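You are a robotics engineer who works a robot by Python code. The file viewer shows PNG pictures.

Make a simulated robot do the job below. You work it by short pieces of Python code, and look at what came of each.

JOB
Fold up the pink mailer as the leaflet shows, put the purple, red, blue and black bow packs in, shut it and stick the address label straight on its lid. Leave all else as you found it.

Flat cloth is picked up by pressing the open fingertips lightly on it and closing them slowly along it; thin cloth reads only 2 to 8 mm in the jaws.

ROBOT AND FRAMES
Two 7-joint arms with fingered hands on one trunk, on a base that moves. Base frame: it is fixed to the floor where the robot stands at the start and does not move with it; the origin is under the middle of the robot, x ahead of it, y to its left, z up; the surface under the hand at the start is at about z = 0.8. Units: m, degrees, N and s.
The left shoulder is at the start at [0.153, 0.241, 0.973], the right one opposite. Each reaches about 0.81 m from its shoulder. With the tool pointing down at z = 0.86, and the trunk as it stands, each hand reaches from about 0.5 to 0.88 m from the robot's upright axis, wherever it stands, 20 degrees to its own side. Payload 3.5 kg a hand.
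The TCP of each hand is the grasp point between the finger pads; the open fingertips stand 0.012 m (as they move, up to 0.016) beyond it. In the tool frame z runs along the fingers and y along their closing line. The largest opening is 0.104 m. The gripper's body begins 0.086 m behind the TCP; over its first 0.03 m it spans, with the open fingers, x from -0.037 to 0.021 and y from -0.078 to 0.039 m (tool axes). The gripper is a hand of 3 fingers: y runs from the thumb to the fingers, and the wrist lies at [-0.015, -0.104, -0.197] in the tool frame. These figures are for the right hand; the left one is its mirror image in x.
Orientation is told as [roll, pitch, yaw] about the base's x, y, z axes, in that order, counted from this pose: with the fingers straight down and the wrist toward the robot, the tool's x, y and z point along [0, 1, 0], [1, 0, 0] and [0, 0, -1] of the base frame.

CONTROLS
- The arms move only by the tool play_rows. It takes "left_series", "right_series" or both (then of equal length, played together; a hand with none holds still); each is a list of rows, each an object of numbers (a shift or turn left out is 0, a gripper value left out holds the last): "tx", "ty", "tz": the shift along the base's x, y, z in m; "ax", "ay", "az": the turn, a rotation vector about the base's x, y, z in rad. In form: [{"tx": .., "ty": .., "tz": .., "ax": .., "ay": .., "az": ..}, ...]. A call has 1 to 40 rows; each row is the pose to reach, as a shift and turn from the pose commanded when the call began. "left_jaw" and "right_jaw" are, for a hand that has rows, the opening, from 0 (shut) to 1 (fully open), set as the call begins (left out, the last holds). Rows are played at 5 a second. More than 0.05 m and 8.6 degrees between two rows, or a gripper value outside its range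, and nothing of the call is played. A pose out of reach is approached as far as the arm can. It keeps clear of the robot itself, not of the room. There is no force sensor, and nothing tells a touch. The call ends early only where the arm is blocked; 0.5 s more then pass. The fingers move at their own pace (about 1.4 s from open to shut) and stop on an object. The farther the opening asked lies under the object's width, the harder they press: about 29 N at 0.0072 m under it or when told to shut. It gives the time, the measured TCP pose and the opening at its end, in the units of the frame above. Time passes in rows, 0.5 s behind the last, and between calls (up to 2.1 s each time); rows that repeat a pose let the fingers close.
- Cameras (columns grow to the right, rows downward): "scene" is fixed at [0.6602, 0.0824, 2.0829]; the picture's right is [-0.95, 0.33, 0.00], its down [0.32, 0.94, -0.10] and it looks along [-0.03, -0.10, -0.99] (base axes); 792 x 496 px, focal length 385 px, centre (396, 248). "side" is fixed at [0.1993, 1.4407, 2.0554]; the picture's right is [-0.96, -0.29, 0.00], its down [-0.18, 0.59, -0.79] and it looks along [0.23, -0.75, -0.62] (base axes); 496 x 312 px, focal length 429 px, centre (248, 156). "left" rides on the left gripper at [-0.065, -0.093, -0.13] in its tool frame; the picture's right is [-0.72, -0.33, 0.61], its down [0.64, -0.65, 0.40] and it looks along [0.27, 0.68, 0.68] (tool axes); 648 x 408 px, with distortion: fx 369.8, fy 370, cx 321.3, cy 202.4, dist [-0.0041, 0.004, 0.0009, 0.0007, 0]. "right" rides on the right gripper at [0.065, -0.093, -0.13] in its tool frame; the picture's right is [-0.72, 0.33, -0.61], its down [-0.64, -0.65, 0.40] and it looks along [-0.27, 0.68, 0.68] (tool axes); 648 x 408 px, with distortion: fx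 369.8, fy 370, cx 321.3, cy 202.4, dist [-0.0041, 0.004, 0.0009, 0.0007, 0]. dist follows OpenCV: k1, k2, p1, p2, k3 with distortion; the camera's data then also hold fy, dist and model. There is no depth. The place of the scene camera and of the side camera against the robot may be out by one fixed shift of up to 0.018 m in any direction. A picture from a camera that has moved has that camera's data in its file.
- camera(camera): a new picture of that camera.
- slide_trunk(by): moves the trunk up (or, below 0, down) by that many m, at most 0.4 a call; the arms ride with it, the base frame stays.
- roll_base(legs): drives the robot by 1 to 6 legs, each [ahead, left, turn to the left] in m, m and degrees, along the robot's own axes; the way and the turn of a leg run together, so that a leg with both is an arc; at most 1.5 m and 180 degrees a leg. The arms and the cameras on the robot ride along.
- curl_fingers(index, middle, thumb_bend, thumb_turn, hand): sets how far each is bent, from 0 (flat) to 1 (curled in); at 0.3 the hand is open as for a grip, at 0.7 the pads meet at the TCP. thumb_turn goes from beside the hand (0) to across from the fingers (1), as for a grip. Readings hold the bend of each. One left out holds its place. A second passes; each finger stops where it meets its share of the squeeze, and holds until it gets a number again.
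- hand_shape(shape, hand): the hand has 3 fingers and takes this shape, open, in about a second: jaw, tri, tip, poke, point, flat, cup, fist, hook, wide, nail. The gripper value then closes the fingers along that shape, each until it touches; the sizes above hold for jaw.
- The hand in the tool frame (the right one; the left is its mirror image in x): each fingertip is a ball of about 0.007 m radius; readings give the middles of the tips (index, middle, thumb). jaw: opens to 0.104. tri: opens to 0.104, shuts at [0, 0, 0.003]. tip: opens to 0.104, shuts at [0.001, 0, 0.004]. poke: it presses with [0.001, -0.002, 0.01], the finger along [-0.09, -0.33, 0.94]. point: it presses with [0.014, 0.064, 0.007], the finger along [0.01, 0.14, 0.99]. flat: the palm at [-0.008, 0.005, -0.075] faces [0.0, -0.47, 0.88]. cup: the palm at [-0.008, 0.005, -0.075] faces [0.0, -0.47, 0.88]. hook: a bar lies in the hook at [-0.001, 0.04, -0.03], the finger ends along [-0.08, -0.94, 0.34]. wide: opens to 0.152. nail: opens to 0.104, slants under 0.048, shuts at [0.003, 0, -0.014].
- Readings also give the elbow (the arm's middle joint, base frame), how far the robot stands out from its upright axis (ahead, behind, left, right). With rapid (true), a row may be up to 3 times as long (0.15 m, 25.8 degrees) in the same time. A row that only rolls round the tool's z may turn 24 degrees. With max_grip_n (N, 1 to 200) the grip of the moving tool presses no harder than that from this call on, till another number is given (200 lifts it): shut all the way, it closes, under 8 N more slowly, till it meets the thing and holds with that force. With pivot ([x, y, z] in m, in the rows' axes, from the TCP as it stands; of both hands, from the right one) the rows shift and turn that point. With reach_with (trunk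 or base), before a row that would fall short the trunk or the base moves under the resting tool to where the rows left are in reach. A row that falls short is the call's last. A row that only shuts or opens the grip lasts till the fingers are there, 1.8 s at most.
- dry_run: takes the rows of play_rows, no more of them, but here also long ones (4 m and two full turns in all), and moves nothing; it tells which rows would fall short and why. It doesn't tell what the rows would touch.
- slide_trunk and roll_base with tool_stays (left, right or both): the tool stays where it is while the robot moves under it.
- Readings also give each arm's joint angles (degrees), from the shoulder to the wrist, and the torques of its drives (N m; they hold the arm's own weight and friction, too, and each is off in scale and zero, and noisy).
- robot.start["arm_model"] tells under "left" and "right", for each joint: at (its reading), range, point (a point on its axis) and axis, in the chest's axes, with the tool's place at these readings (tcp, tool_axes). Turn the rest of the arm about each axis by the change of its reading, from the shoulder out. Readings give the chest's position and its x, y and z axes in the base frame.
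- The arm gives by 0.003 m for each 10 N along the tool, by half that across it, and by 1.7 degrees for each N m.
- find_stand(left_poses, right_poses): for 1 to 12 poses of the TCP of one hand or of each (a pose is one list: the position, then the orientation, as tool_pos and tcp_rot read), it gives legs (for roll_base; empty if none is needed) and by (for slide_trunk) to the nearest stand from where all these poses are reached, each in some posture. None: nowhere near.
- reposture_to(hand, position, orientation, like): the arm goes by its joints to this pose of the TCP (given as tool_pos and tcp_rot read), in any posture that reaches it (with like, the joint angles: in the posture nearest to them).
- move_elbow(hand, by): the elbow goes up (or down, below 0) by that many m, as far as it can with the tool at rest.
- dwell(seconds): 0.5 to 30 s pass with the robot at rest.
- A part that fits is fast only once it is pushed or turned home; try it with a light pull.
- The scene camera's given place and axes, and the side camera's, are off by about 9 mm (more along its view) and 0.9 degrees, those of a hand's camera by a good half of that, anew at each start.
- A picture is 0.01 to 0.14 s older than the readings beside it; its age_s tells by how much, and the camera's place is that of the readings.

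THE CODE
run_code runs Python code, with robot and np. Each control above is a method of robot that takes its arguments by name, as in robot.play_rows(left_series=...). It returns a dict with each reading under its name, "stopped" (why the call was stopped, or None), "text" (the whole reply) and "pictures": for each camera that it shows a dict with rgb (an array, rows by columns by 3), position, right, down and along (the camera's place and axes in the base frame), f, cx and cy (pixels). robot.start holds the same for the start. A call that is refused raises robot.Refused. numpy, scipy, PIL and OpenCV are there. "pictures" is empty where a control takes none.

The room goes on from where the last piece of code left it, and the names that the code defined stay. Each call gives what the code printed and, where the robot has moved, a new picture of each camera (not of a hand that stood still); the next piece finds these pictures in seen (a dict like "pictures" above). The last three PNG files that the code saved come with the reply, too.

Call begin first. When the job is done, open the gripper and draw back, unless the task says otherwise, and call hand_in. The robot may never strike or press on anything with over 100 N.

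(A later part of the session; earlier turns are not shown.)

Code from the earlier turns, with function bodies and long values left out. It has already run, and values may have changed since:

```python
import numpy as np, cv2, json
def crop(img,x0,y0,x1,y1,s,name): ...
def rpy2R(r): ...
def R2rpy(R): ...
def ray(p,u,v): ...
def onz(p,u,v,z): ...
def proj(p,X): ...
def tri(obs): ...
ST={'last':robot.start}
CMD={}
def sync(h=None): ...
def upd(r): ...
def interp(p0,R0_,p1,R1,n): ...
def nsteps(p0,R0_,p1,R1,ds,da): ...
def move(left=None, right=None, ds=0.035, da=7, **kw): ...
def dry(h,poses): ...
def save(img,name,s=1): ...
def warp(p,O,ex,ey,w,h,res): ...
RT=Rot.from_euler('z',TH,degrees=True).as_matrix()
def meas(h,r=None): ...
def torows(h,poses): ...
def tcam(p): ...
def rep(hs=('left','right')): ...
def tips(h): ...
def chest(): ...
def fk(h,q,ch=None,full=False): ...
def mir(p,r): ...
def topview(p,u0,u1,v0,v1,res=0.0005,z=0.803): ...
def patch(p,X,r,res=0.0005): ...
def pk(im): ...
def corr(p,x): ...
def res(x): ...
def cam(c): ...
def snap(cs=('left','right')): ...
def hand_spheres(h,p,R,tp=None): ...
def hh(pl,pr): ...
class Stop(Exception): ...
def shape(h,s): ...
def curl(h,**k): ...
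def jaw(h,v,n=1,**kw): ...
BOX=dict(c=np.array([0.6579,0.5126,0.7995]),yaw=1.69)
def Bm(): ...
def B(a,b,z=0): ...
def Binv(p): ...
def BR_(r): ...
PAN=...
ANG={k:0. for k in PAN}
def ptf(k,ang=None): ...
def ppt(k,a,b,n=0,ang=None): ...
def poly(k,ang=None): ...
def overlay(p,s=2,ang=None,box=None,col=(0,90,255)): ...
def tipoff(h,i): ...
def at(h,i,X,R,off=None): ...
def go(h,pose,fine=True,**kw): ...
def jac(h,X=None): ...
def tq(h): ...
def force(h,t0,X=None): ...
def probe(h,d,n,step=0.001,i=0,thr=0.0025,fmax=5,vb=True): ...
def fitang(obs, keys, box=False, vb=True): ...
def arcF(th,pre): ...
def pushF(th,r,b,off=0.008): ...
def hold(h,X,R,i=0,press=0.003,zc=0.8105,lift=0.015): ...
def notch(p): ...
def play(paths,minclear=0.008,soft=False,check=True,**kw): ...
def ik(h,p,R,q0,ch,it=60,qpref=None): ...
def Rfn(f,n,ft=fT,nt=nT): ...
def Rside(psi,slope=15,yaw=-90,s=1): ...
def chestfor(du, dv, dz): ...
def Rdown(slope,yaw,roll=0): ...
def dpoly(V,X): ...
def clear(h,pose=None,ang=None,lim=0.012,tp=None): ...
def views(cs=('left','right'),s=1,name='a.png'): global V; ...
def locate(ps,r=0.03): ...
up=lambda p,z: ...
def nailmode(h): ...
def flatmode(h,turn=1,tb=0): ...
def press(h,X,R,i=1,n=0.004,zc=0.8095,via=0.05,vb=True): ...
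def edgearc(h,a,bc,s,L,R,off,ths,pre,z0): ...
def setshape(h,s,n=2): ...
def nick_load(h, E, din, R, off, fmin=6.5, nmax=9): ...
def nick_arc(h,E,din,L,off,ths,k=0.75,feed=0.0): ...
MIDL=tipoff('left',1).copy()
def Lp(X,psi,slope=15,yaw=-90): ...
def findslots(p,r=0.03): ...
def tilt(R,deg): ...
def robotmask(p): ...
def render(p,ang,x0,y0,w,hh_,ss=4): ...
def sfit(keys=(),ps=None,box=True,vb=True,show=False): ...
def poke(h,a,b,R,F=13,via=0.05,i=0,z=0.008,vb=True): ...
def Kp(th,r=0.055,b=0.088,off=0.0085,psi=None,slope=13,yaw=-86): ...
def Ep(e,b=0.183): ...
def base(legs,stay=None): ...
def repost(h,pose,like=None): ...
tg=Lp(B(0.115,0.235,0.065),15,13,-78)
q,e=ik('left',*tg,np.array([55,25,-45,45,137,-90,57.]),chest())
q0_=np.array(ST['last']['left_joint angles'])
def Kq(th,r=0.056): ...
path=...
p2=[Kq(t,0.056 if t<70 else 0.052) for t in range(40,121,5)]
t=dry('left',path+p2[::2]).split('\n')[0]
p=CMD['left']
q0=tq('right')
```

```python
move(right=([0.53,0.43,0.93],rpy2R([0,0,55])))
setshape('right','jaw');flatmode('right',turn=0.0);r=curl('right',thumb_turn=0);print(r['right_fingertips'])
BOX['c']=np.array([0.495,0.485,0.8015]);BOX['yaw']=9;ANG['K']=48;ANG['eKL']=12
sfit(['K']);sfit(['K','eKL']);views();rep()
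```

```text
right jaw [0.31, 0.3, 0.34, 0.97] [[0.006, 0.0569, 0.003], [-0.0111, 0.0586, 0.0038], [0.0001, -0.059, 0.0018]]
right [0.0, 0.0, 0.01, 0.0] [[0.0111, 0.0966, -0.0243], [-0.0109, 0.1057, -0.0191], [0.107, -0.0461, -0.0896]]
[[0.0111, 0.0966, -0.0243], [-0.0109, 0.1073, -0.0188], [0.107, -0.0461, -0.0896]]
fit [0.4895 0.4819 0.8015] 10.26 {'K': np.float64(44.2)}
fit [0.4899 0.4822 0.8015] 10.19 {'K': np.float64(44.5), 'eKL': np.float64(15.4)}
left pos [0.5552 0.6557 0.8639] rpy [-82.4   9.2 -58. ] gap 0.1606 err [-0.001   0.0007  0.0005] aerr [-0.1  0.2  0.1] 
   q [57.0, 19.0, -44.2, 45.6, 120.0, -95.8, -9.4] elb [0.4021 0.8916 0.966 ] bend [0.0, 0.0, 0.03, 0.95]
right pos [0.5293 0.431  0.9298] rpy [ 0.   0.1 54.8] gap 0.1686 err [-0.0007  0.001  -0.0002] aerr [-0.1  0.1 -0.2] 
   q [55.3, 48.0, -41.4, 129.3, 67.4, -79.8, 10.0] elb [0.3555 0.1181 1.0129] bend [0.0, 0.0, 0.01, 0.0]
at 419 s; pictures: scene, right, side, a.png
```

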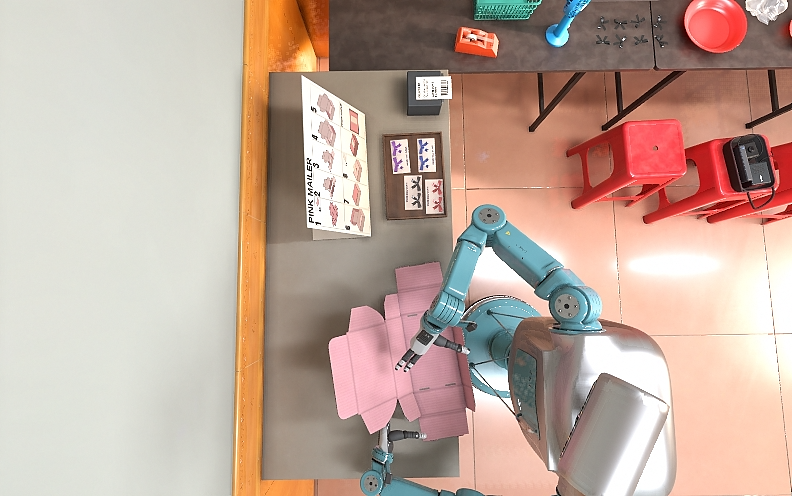

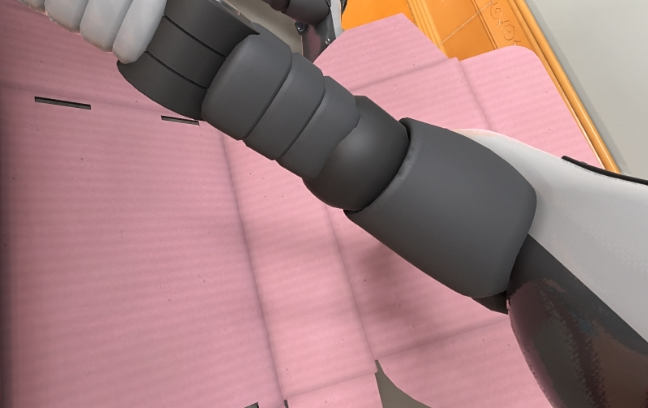

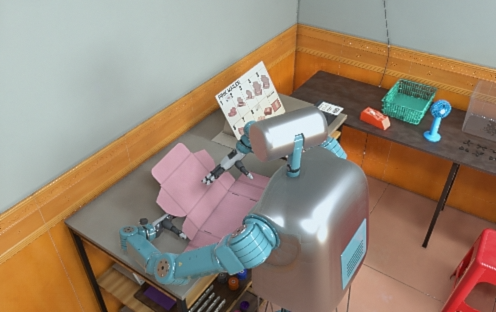

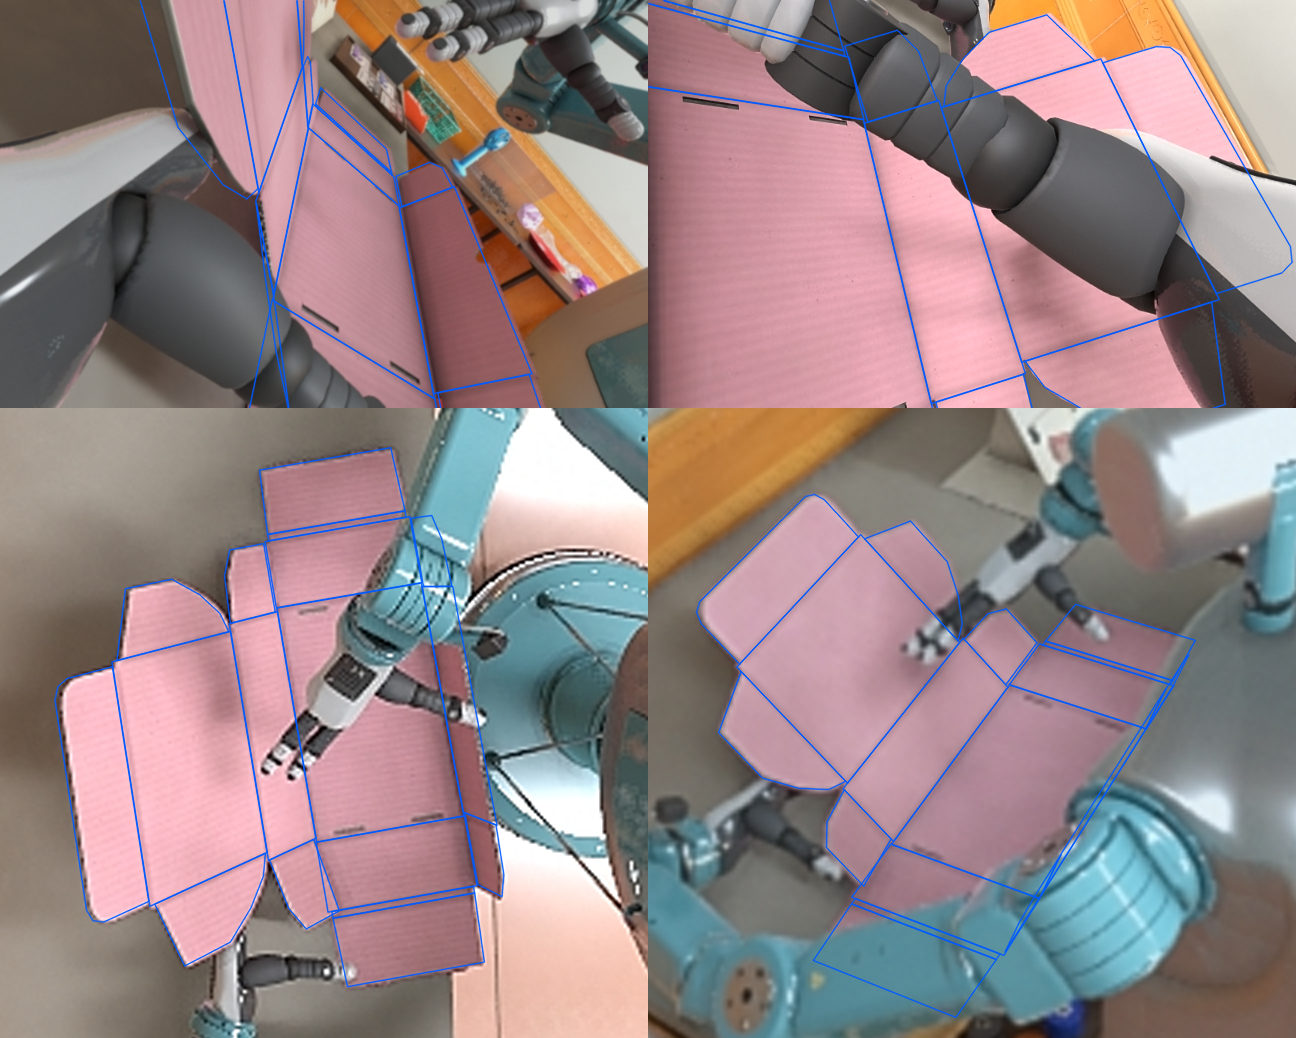

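```python
curl('right',thumb_turn=0.97,thumb_bend=0.1);curl('right',thumb_turn=0.97,thumb_bend=0.1)
setshape('right','poke')
RH=tilt(BR_([0,-15,62]),20);ph=at('right',0,B(-0.022,0.01,0.008),RH)
cp,cR=chest()
for du in (0,-0.05,-0.08):
    ch=(cp+[du,0,0],cR)
    print(du,ik('right',*ph,np.array(ST['last']['right_joint angles']),ch))
    for th in (44,90,135): print('   ',ik('left',*Kq(th),np.array(ST['last']['left_joint angles']),ch))
for K in (125,131,137): print('   ',K,clear('right',ph,dict(ANG,K=K),lim=0.005))
```

```text
right poke [0.71, 0.93, 1.0, 1.0] [[0.002, 0.0012, 0.0023], [-0.0088, -0.004, -0.0464], [0.0066, -0.0035, -0.0408]]
0 (array([ 21.5274,  56.5005, -51.7784, 132.9304,  38.1872, -26.2345, -16.1516]), np.float64(0.001928420760985366))
    (array([ 22.9006,  28.2439, -20.7439,  93.1552, 117.8515, -62.7473,  74.5054]), np.float64(0.0010499802373721563))
    (array([ 22.8971,  33.9939, -24.6559,  99.6258, 116.3355, -69.5889,  33.3844]), np.float64(0.0007075300839074896))
    (array([ 17.0457,  38.6835, -27.7593, 106.6643, 113.0224, -64.8599,  11.3736]), np.float64(0.000957437209661062))
-0.05 (array([ 31.3339,  53.5096, -54.4723, 124.3597,  51.2664, -25.9878, -24.6431]), np.float64(0.000734339405710804))
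    (array([ 32.4984,  24.1703, -22.2476,  79.9031, 118.0256, -66.8837,  72.2419]), np.float64(0.0009301413038103179))
    (array([ 32.4459,  30.0519, -27.2747,  87.1407, 117.1638, -73.3399,  31.264 ]), np.float64(0.000548333523697881))
    (array([ 25.61  ,  33.4265, -28.2839,  95.6536, 112.7147, -70.1298,  10.9297]), np.float64(0.0005832391433811584))
-0.08 (array([ 34.9742,  50.6735, -53.9568, 118.6312,  59.8495, -27.1057, -32.1074]), np.float64(0.0008431907950582785))
    (array([ 38.5613,  21.4358, -23.0017,  70.4437, 118.1282, -69.6906,  69.8903]), np.float64(0.0008345792235491127))
    (array([ 38.2487,  27.3819, -28.7718,  78.4682, 117.5914, -75.8284,  29.1822]), np.float64(0.0004423511930874184))
    (array([ 31.2652,  30.9919, -29.8023,  88.1393, 113.434 , -72.3429,   9.4574]), np.float64(0.00047992580939432253))
    125 ['floor-idx13 0', 'F-thb20 4', 'table-idx13 3']
    131 ['floor-idx13 0', 'F-thb20 4', 'table-idx13 3']
    137 ['floor-idx13 0', 'F-thb20 4', 'lid-palm6 -5', 'tuck-wr1 -4', 'wR-wr1 -3', 'table-idx13 3']
at 426 s; pictures: scene, right, side
```

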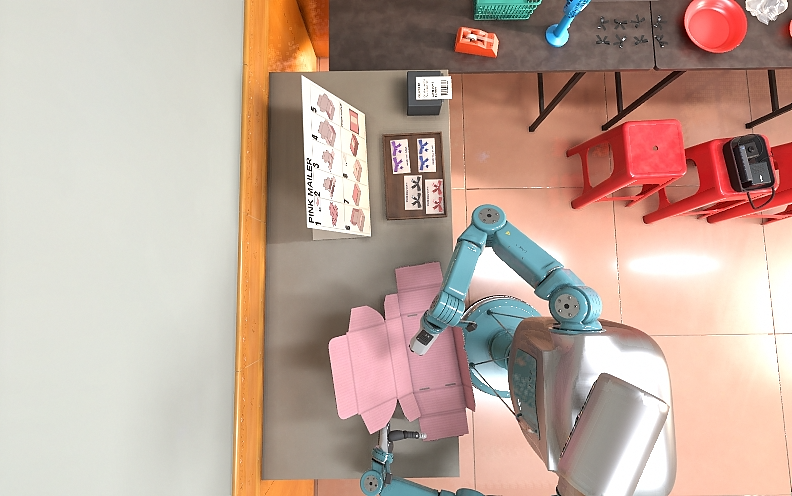

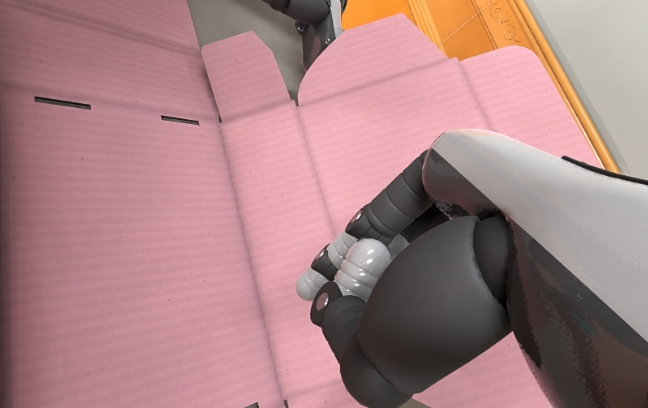

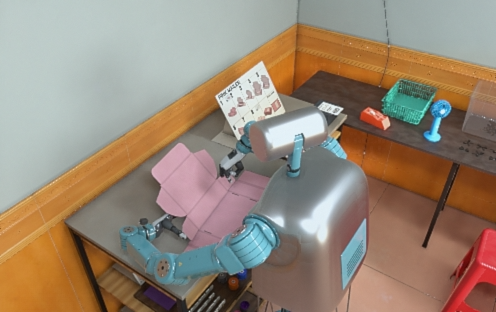

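```python
base([[-0.05,0,0]],'both')
poke('right',-0.022,0.01,RH,F=14,via=0.02)
def Kq(th,r=0.054): return Kp(th,r,b=0.085,slope=12,yaw=-90-min(8,max(0,(th-36)/4)))
p0=Kq(30);print(clear('left'),clear('left',p0),clear('left',Kq(44)))
p2=[Kq(t,0.056 if t<70 else 0.051) for t in range(40,116,5)]
t=dry('left',[p0]+p2[::2]+[Kq(140)]).split('\n')[0];print(t)
if t.startswith('every'):
    move(left=p0,ds=0.01,da=5);sfit(['K'])
    move(left=p2,ds=0.006,da=5)
    print(Binv(tips('left')[1]),Binv(CMD['left'][0]+CMD['left'][1]@MIDL),Binv(tips('right')[0]))
    ANG['K']=105;sfit(['K']);views();rep()
```

```text
base [0.0712 0.565 ] 1.1 ['cut short: leg 1']
poke [-0.0179  0.008   0.0059] [0.0015 0.0005 0.0031] [-2.9 -2.2 13.7]
['lid-idx11 0', 'wL-idx8 0'] ['K-mid17 3', 'lid-mid17 11', 'eKL-mid14 1', 'wL-idx10 11'] ['K-mid17 -10', 'lid-idx12 1', 'eKL-mid16 -10', 'wL-idx10 -6']
every row is in reach
fit [0.4865 0.4818 0.8015] 10.6 {'K': np.float64(42.6)}
[0.0757 0.0858 0.0537] [0.0697 0.0843 0.0498] [-0.0158  0.0118  0.0081]
fit [0.4903 0.483  0.8015] 10.64 {'K': np.float64(104.1)}
left pos [0.4567 0.6394 0.8784] rpy [-82.    8.2 -45.7] gap 0.1595 err [0.0039 0.0004 0.0025] aerr [-0.6 -0.8  1.1] 
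   q [32.4, 33.4, -33.7, 90.4, 116.9, -73.1, 7.6] elb [0.274  0.963  0.9188] bend [0.01, 0.0, 0.03, 0.95]
right pos [0.4686 0.4855 0.8122] rpy [-19.1 -24.3  78.6] gap 0.0002 err [ 0.0015 -0.0002  0.0099] aerr [ 0.8 -0.1  0.1] 
   q [24.5, 54.1, -50.3, 127.7, 48.9, -26.0, -25.0] elb [0.229  0.0949 0.9633] bend [0.69, 0.93, 1.0, 1.0]
at 444 s; pictures: scene, right, left, side, a.png
```

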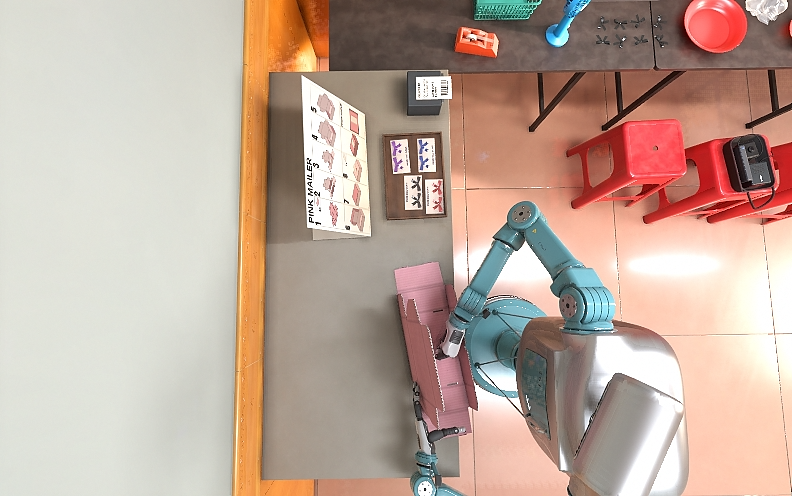

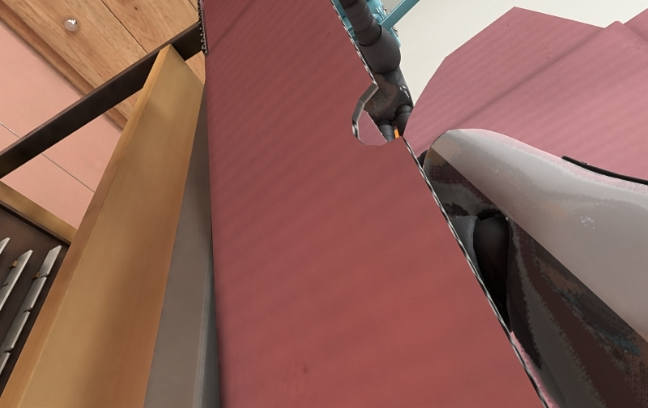

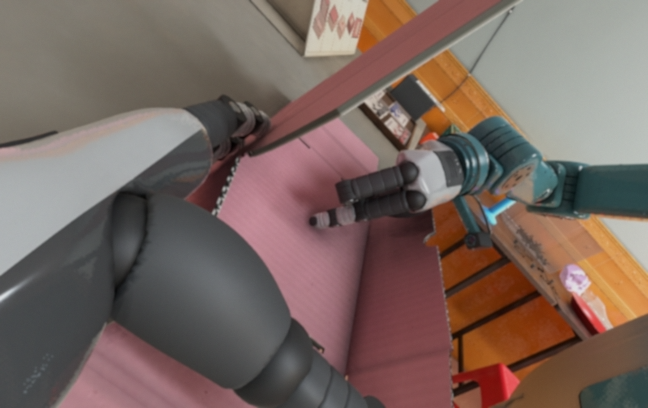

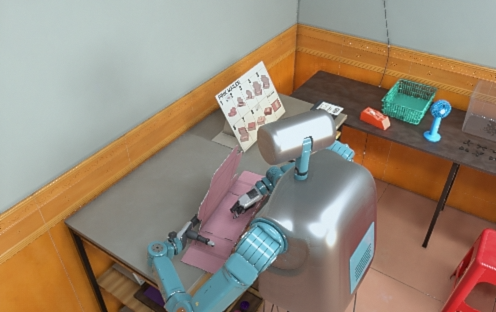

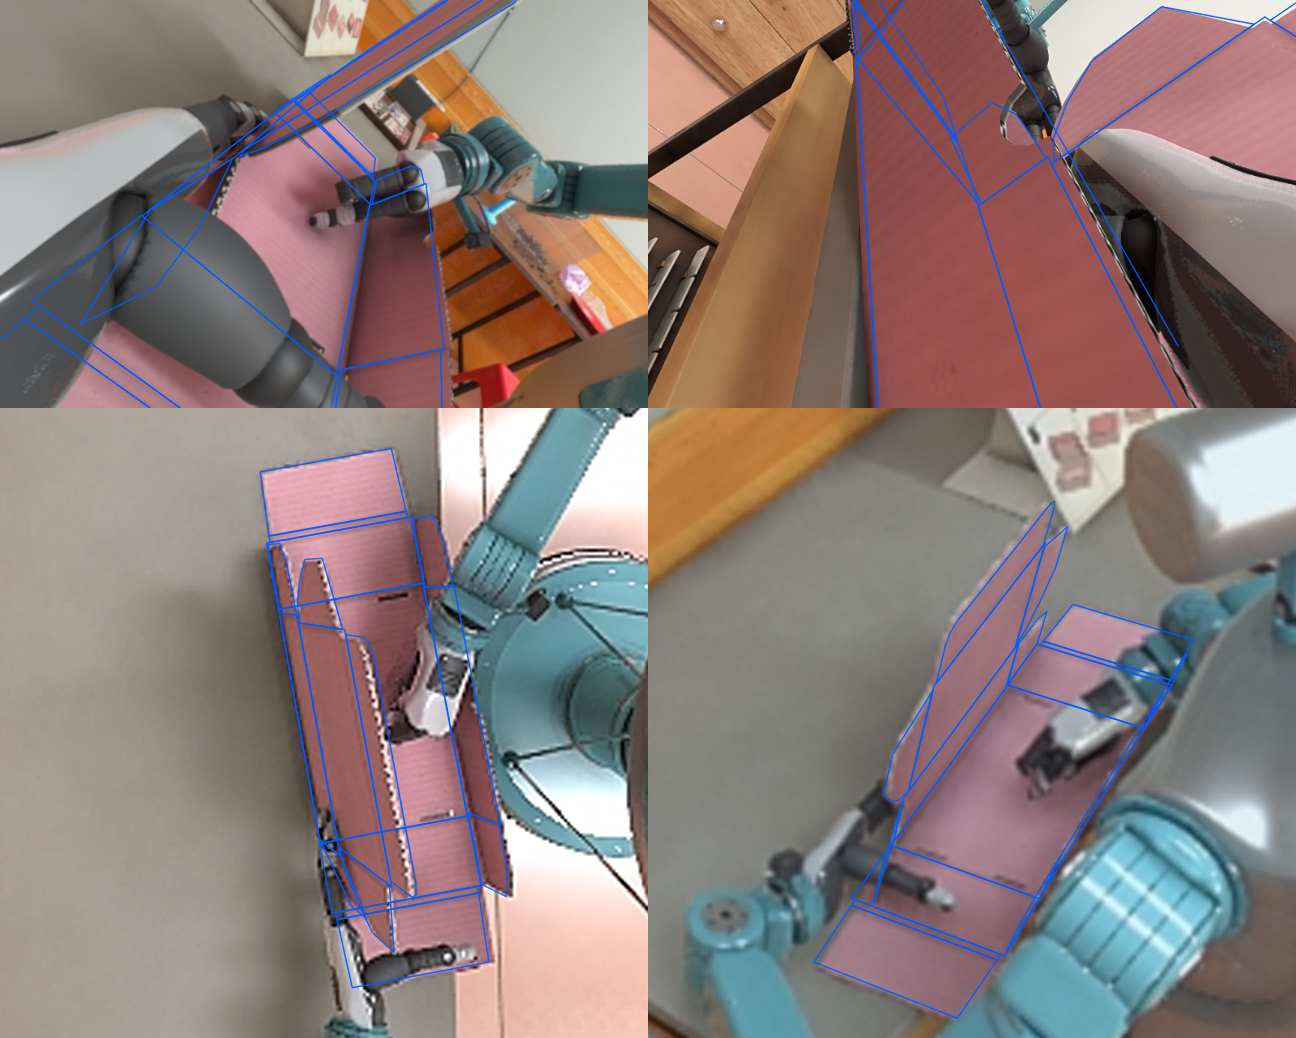

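```python
for tt in ([120,125,130],[135,140,145]):
    move(left=[Kq(t,0.053) for t in tt],ds=0.005,da=5)
    print(Binv(tips('left')[1]),Binv(CMD['left'][0]+CMD['left'][1]@MIDL),Binv(tips('right')[0]))
    ANG['K']=tt[-1]-12;sfit(['K'])
ANG['eKL']=3;views();rep()
```

```text
[0.0661 0.086  0.0528] [0.0519 0.085  0.0461] [-0.019   0.0115  0.0094]
fit [0.4898 0.4832 0.8015] 10.48 {'K': np.float64(110.6)}
[0.0433 0.0855 0.0397] [0.041  0.085  0.0374] [-0.0183  0.0093  0.0066]
fit [0.484  0.4812 0.8015] 11.95 {'K': np.float64(134.1)}
left pos [0.4317 0.6351 0.866 ] rpy [-81.8   8.1 -45.6] gap 0.1587 err [ 0.0041 -0.0002  0.0025] aerr [-0.5 -1.   0.9] 
   q [27.6, 34.8, -33.6, 95.1, 115.7, -70.4, 6.9] elb [0.2493 0.9668 0.9091] bend [0.02, 0.01, 0.03, 0.95]
right pos [0.47   0.484  0.8107] rpy [-19.  -24.   78.6] gap 0.0002 err [ 0.0028 -0.0017  0.0084] aerr [0.6 0.1 0.1] 
   q [24.5, 54.2, -50.4, 127.7, 48.9, -26.1, -25.0] elb [0.2252 0.0969 0.9661] bend [0.69, 0.93, 1.0, 1.0]
at 447 s; pictures: scene, left, side, a.png
```

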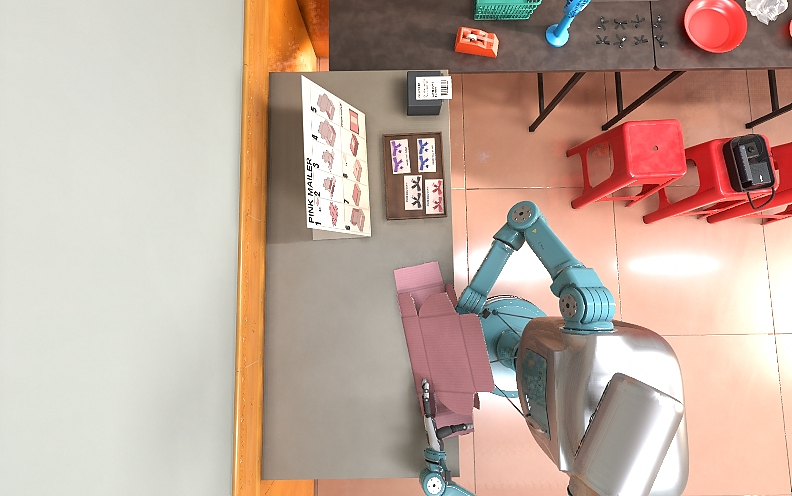

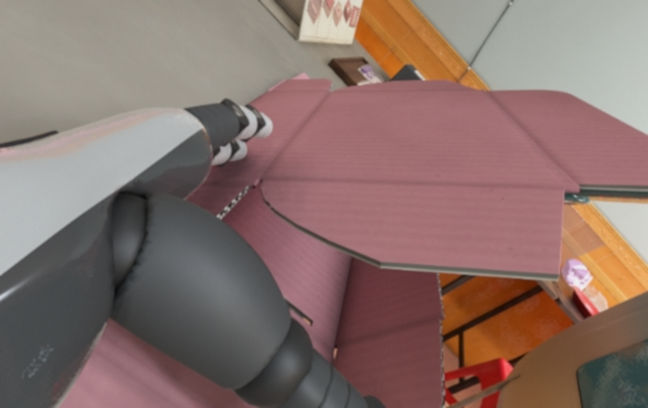

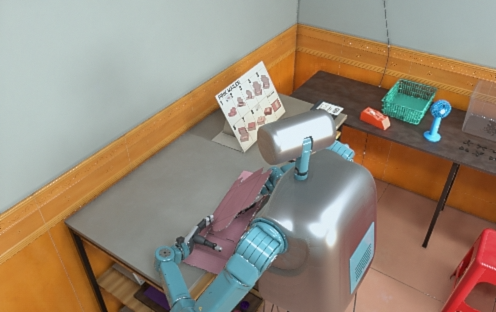

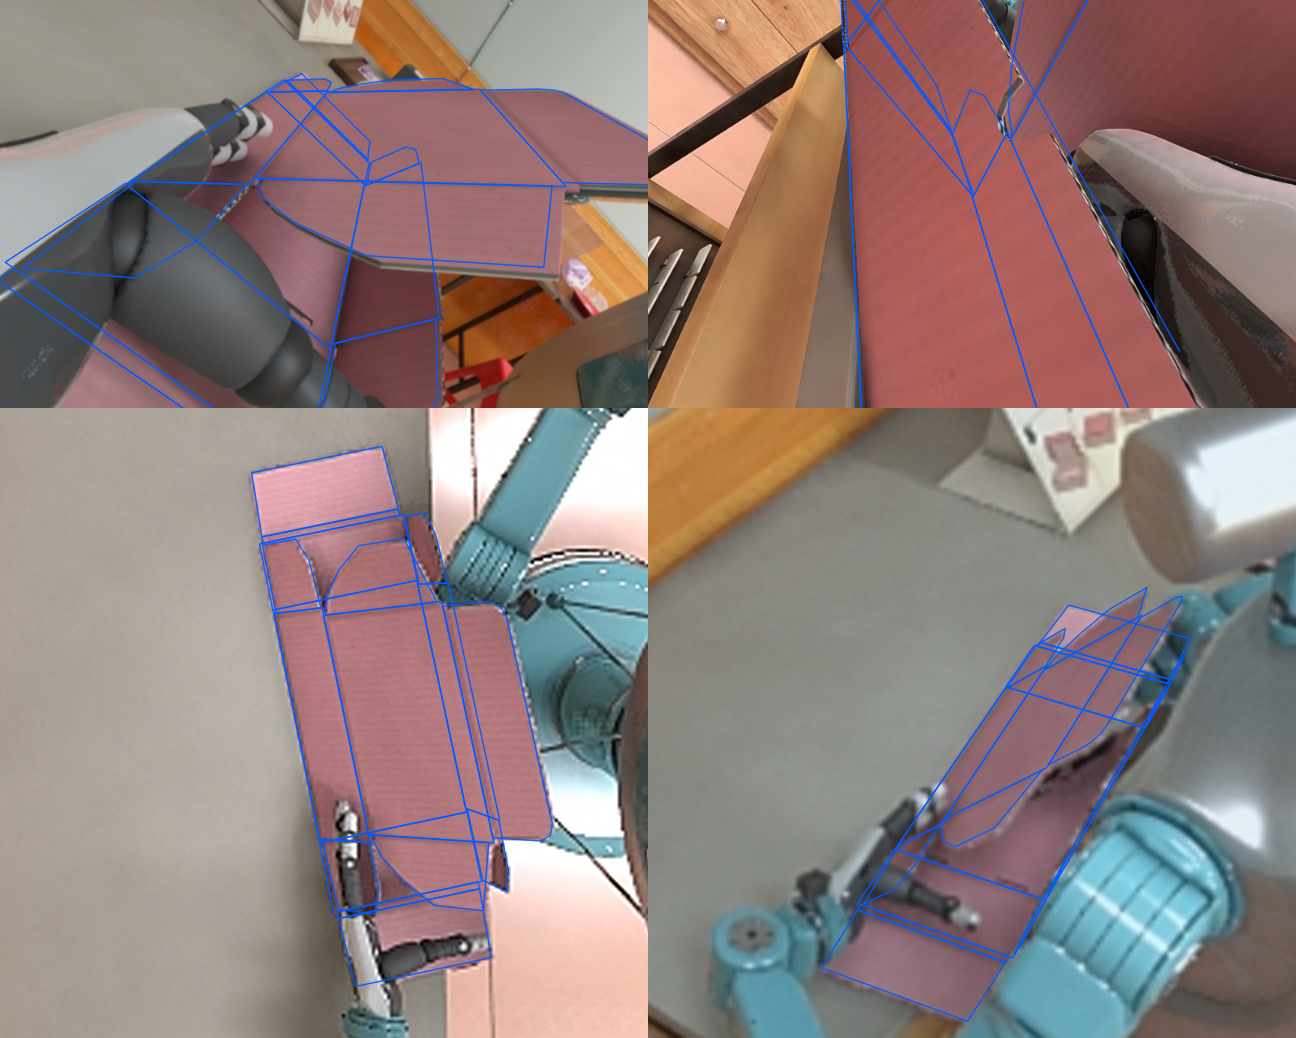

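```python
upd(robot.dwell(seconds=1))
move(left=[Kq(t,0.053) for t in range(140,69,-5)],ds=0.004,da=4)
ANG['K']=88;sfit(['K']);views();
```

```text
fit [0.4777 0.48   0.8015] 13.74 {'K': np.float64(88.3)}
at 456 s; pictures: scene, left, side, a.png
```

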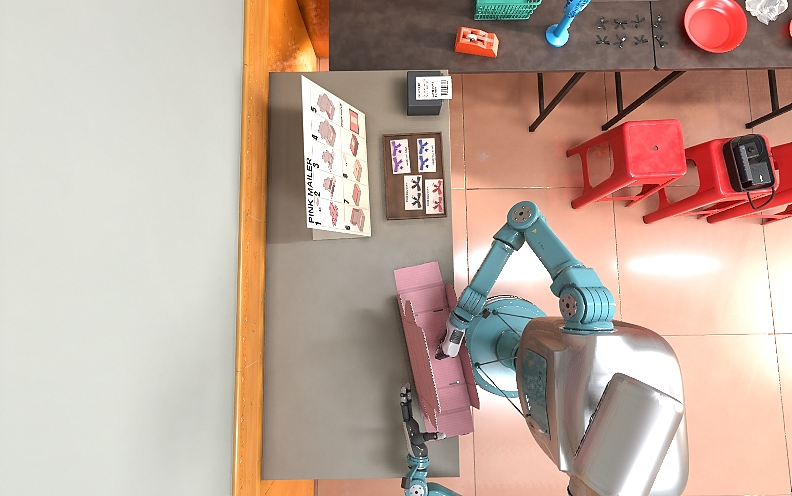

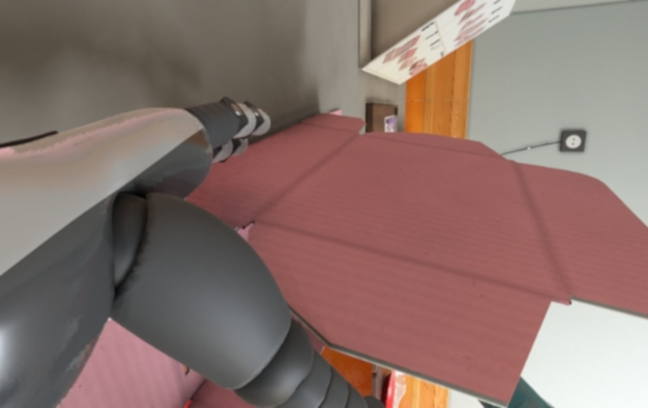

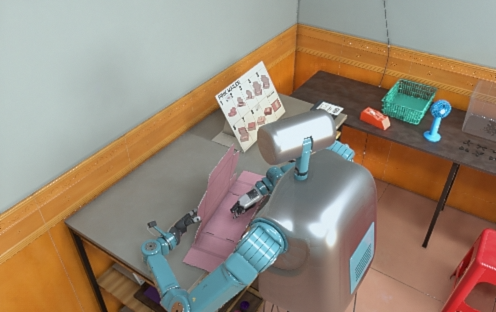

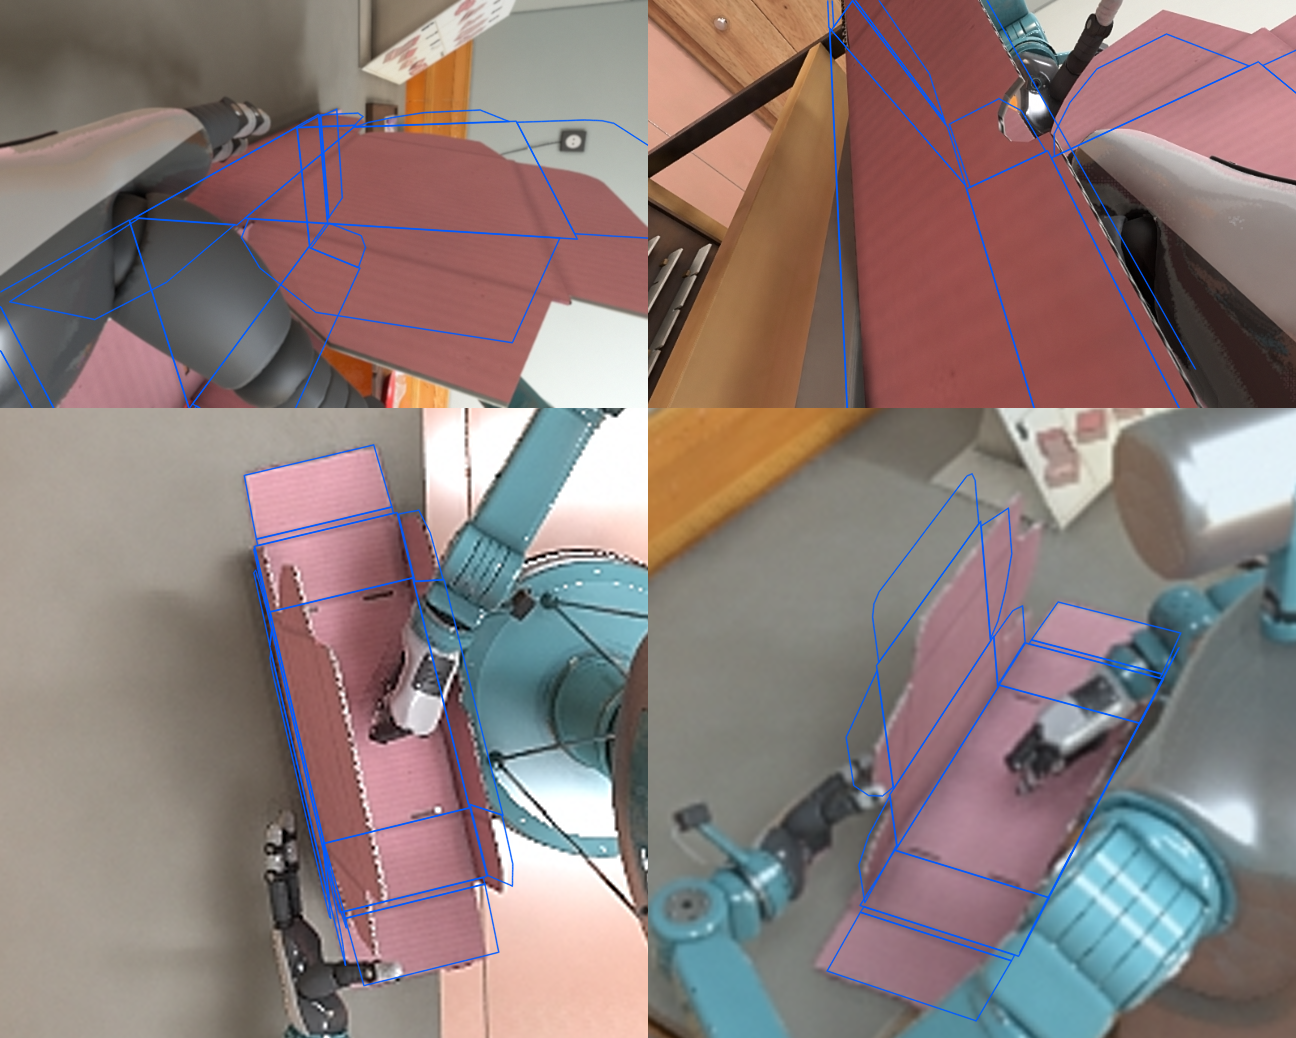

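```python
BOX['c']=np.array([0.484,0.481,0.8015]);BOX['yaw']=12;ANG['K']=102;ANG['eKL']=3;ANG['wL']=2
sfit(['K']);K0=ANG['K']
def Ein(K,b=0.18): return Lp(ppt('eKL',0.0795+0.042,b,0.008,dict(ANG,K=K,eKL=0)),90,10,-85)
path=[Lp(B(0.115,0.22,0.045),70,12,-92),Lp(B(0.045,0.22,0.042),90,10,-85),Lp(B(0.045,0.18,0.042),90,10,-85)]
for p in path: print(clear('left',p,lim=0.006))
print(dry('left',path).split('\n')[0])
move(left=path,ds=0.015)
for Kt in (86,80):
    move(left=Ein(Kt),ds=0.004);print(Binv(tips('left')[1]));ANG['K']=Kt;sfit(['K'],box=False)
    move(left=Ein(112),ds=0.004);ANG['K']=Kt+10;sfit(['K'],box=False)
    if ANG['K']<90: break
views()
```

```text
fit [0.4862 0.4822 0.8015] 12.42 {'K': np.float64(100.6)}
[]
[]
[]
every row is in reach
[0.0737 0.1796 0.0421]
fit [0.4862 0.4822 0.8015] 12.42 {'K': np.float64(89.4)}
fit [0.4862 0.4822 0.8015] 12.42 {'K': np.float64(94.9)}
[0.0782 0.1781 0.0426]
fit [0.4862 0.4822 0.8015] 12.42 {'K': np.float64(89.3)}
fit [0.4862 0.4822 0.8015] 12.42 {'K': np.float64(89.9)}
at 468 s; pictures: scene, left, side, a.png
```

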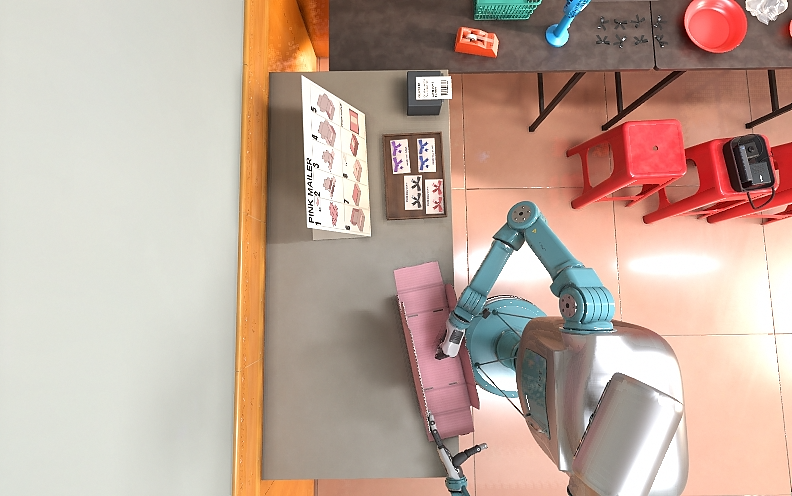

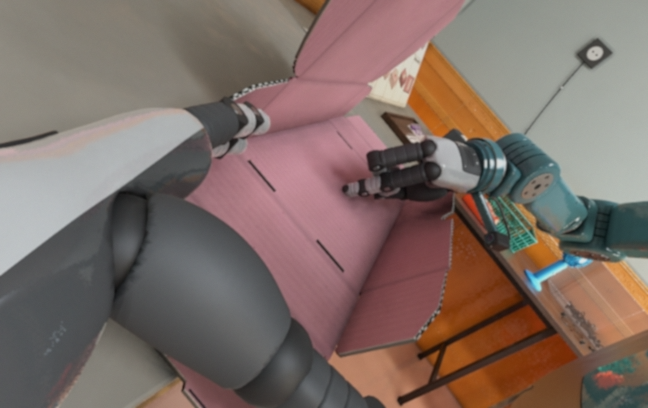

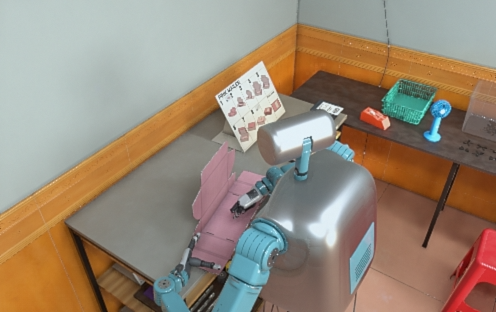

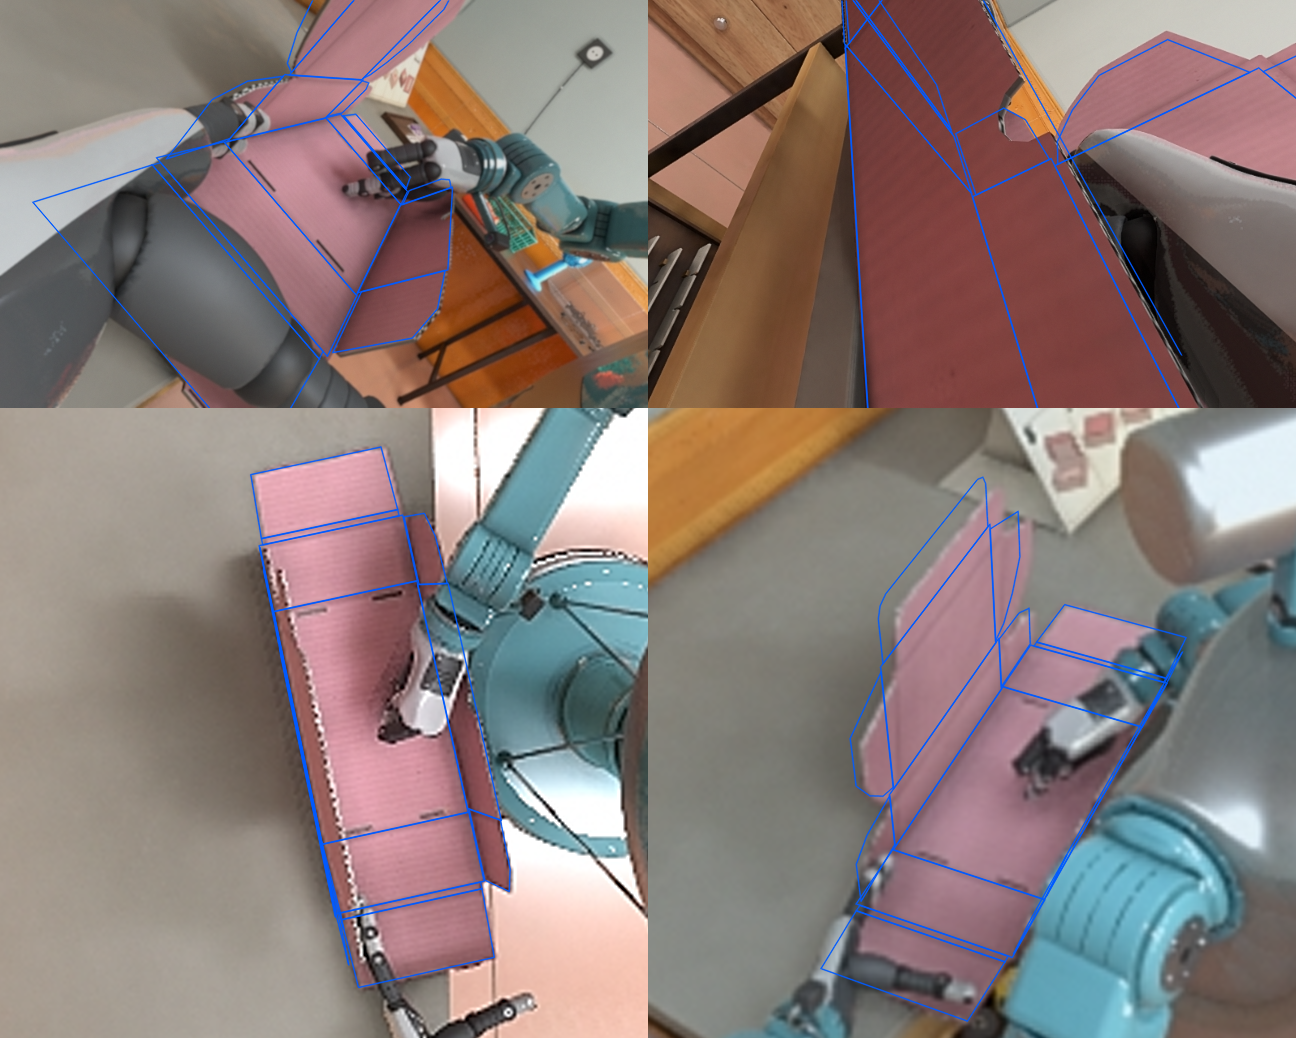

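```python
rep()
def prep(p):
    uv=proj(p,np.vstack([poly(k) for k in PAN]));x0,y0=np.maximum(uv.min(0)-25,0).astype(int);x1,y1=np.minimum(uv.max(0)+25,p['rgb'].shape[1::-1]).astype(int)
    im=p['rgb'][y0:y1,x0:x1].astype(np.float32);g=(im[...,0]-im[...,1])/(im[...,0]+25)
    pink=np.clip((g-0.05)/0.12,0,1)
    ok=(robotmask(p)[y0:y1,x0:x1]==0)&(im[...,2]>im[...,1]-25)&(im[...,0]>im[...,1]-12)
    return p,x0,y0,x1-x0,y1-y0,pink,ok.astype(np.float32)
def scan(k,lo,hi,cams=('side',),st=1.0):
    D=[prep(cam(c)) for c in cams];ts=np.arange(lo,hi+.01,st)
    cs=np.array([sum((((render(p,dict(ANG,**{k:t}),x0,y0,w,h_)-pink)*ok)**2).sum() for p,x0,y0,w,h_,pink,ok in D) for t in ts])
    ANG[k]=float(ts[cs.argmin()]);print('scan',k,ANG[k],'cost',cs.min().round(),cs.max().round());return ANG[k]
scan('K',80,105);views()
```

```text
left pos [0.4032 0.7061 0.8603] rpy [-83.5   7.3 -31.7] gap 0.1604 err [ 0.0008 -0.0014  0.0005] aerr [-0.2 -0.3  0.1] 
   q [5.5, 45.6, -17.6, 105.3, 123.2, -62.3, 0.8] elb [0.1594 1.0186 0.9275] bend [0.0, 0.0, 0.03, 0.95]
right pos [0.4704 0.4839 0.8106] rpy [-19.2 -24.1  78.6] gap 0.0002 err [ 0.0033 -0.0018  0.0083] aerr [ 0.6 -0.1  0. ] 
   q [24.5, 54.2, -50.2, 127.8, 48.7, -26.2, -24.8] elb [0.2267 0.0954 0.9661] bend [0.68, 0.93, 1.0, 1.0]
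scan K 94.0 cost 151.0 1470.0
at 468 s; pictures: a.png
```

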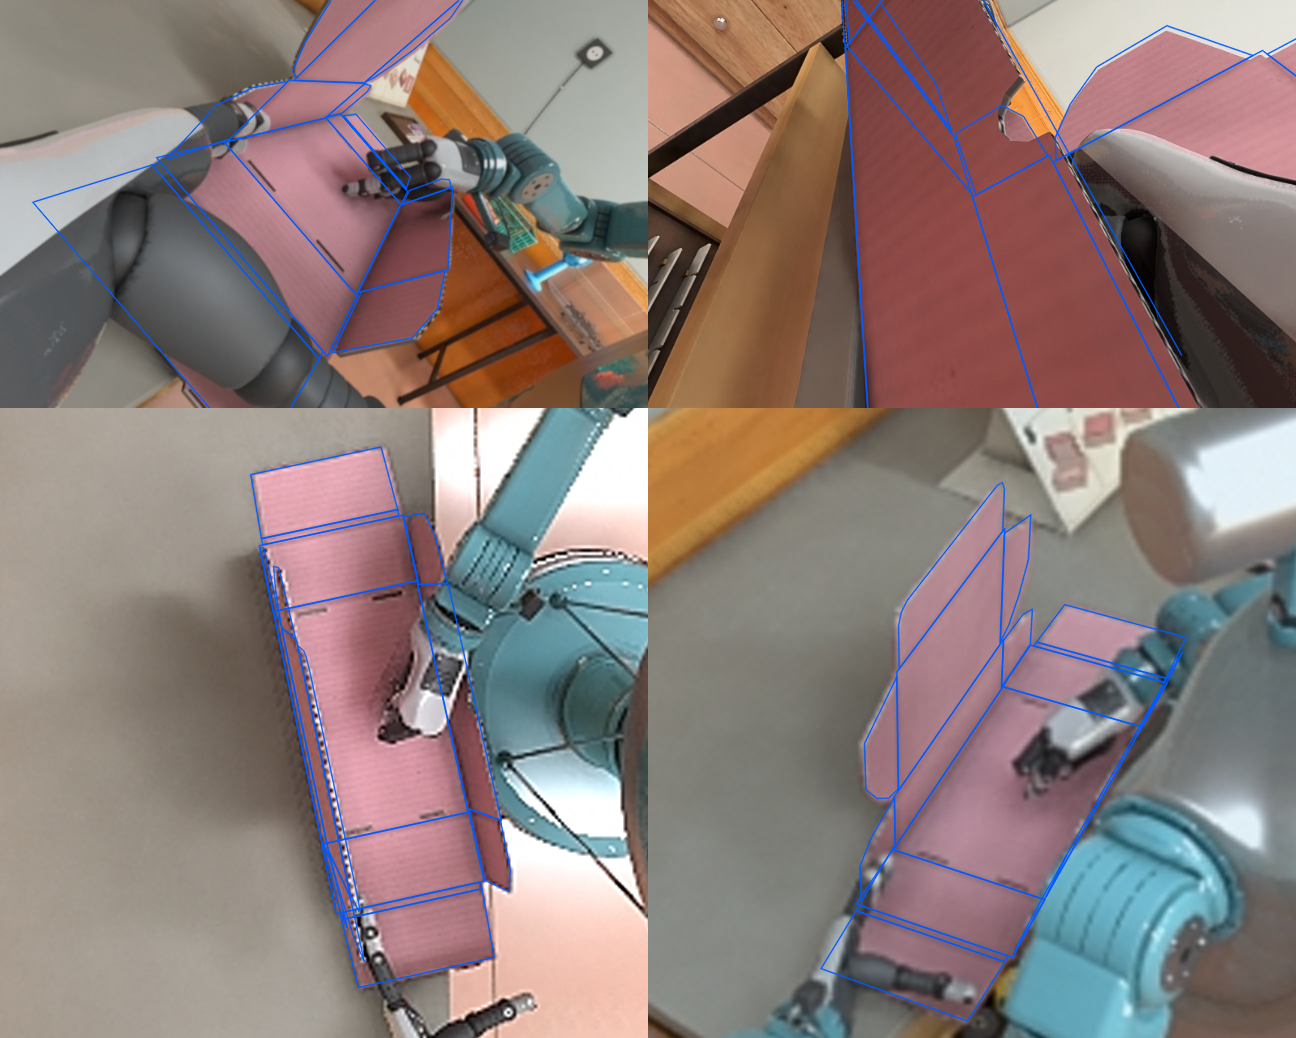

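```python
for Kt in (73,69,65):
    move(left=Ein(Kt),ds=0.003);scan('K',65,100)
    move(left=Ein(112),ds=0.003);scan('K',75,105,st=0.5)
    if ANG['K']<88: break
views()
```

```text
scan K 94.0 cost 132.0 2497.0
scan K 92.0 cost 140.0 1706.0
scan K 91.0 cost 176.0 2313.0
scan K 91.5 cost 151.0 1621.0
scan K 91.0 cost 160.0 2313.0
scan K 91.5 cost 155.0 1618.0
at 484 s; pictures: scene, side, a.png
```

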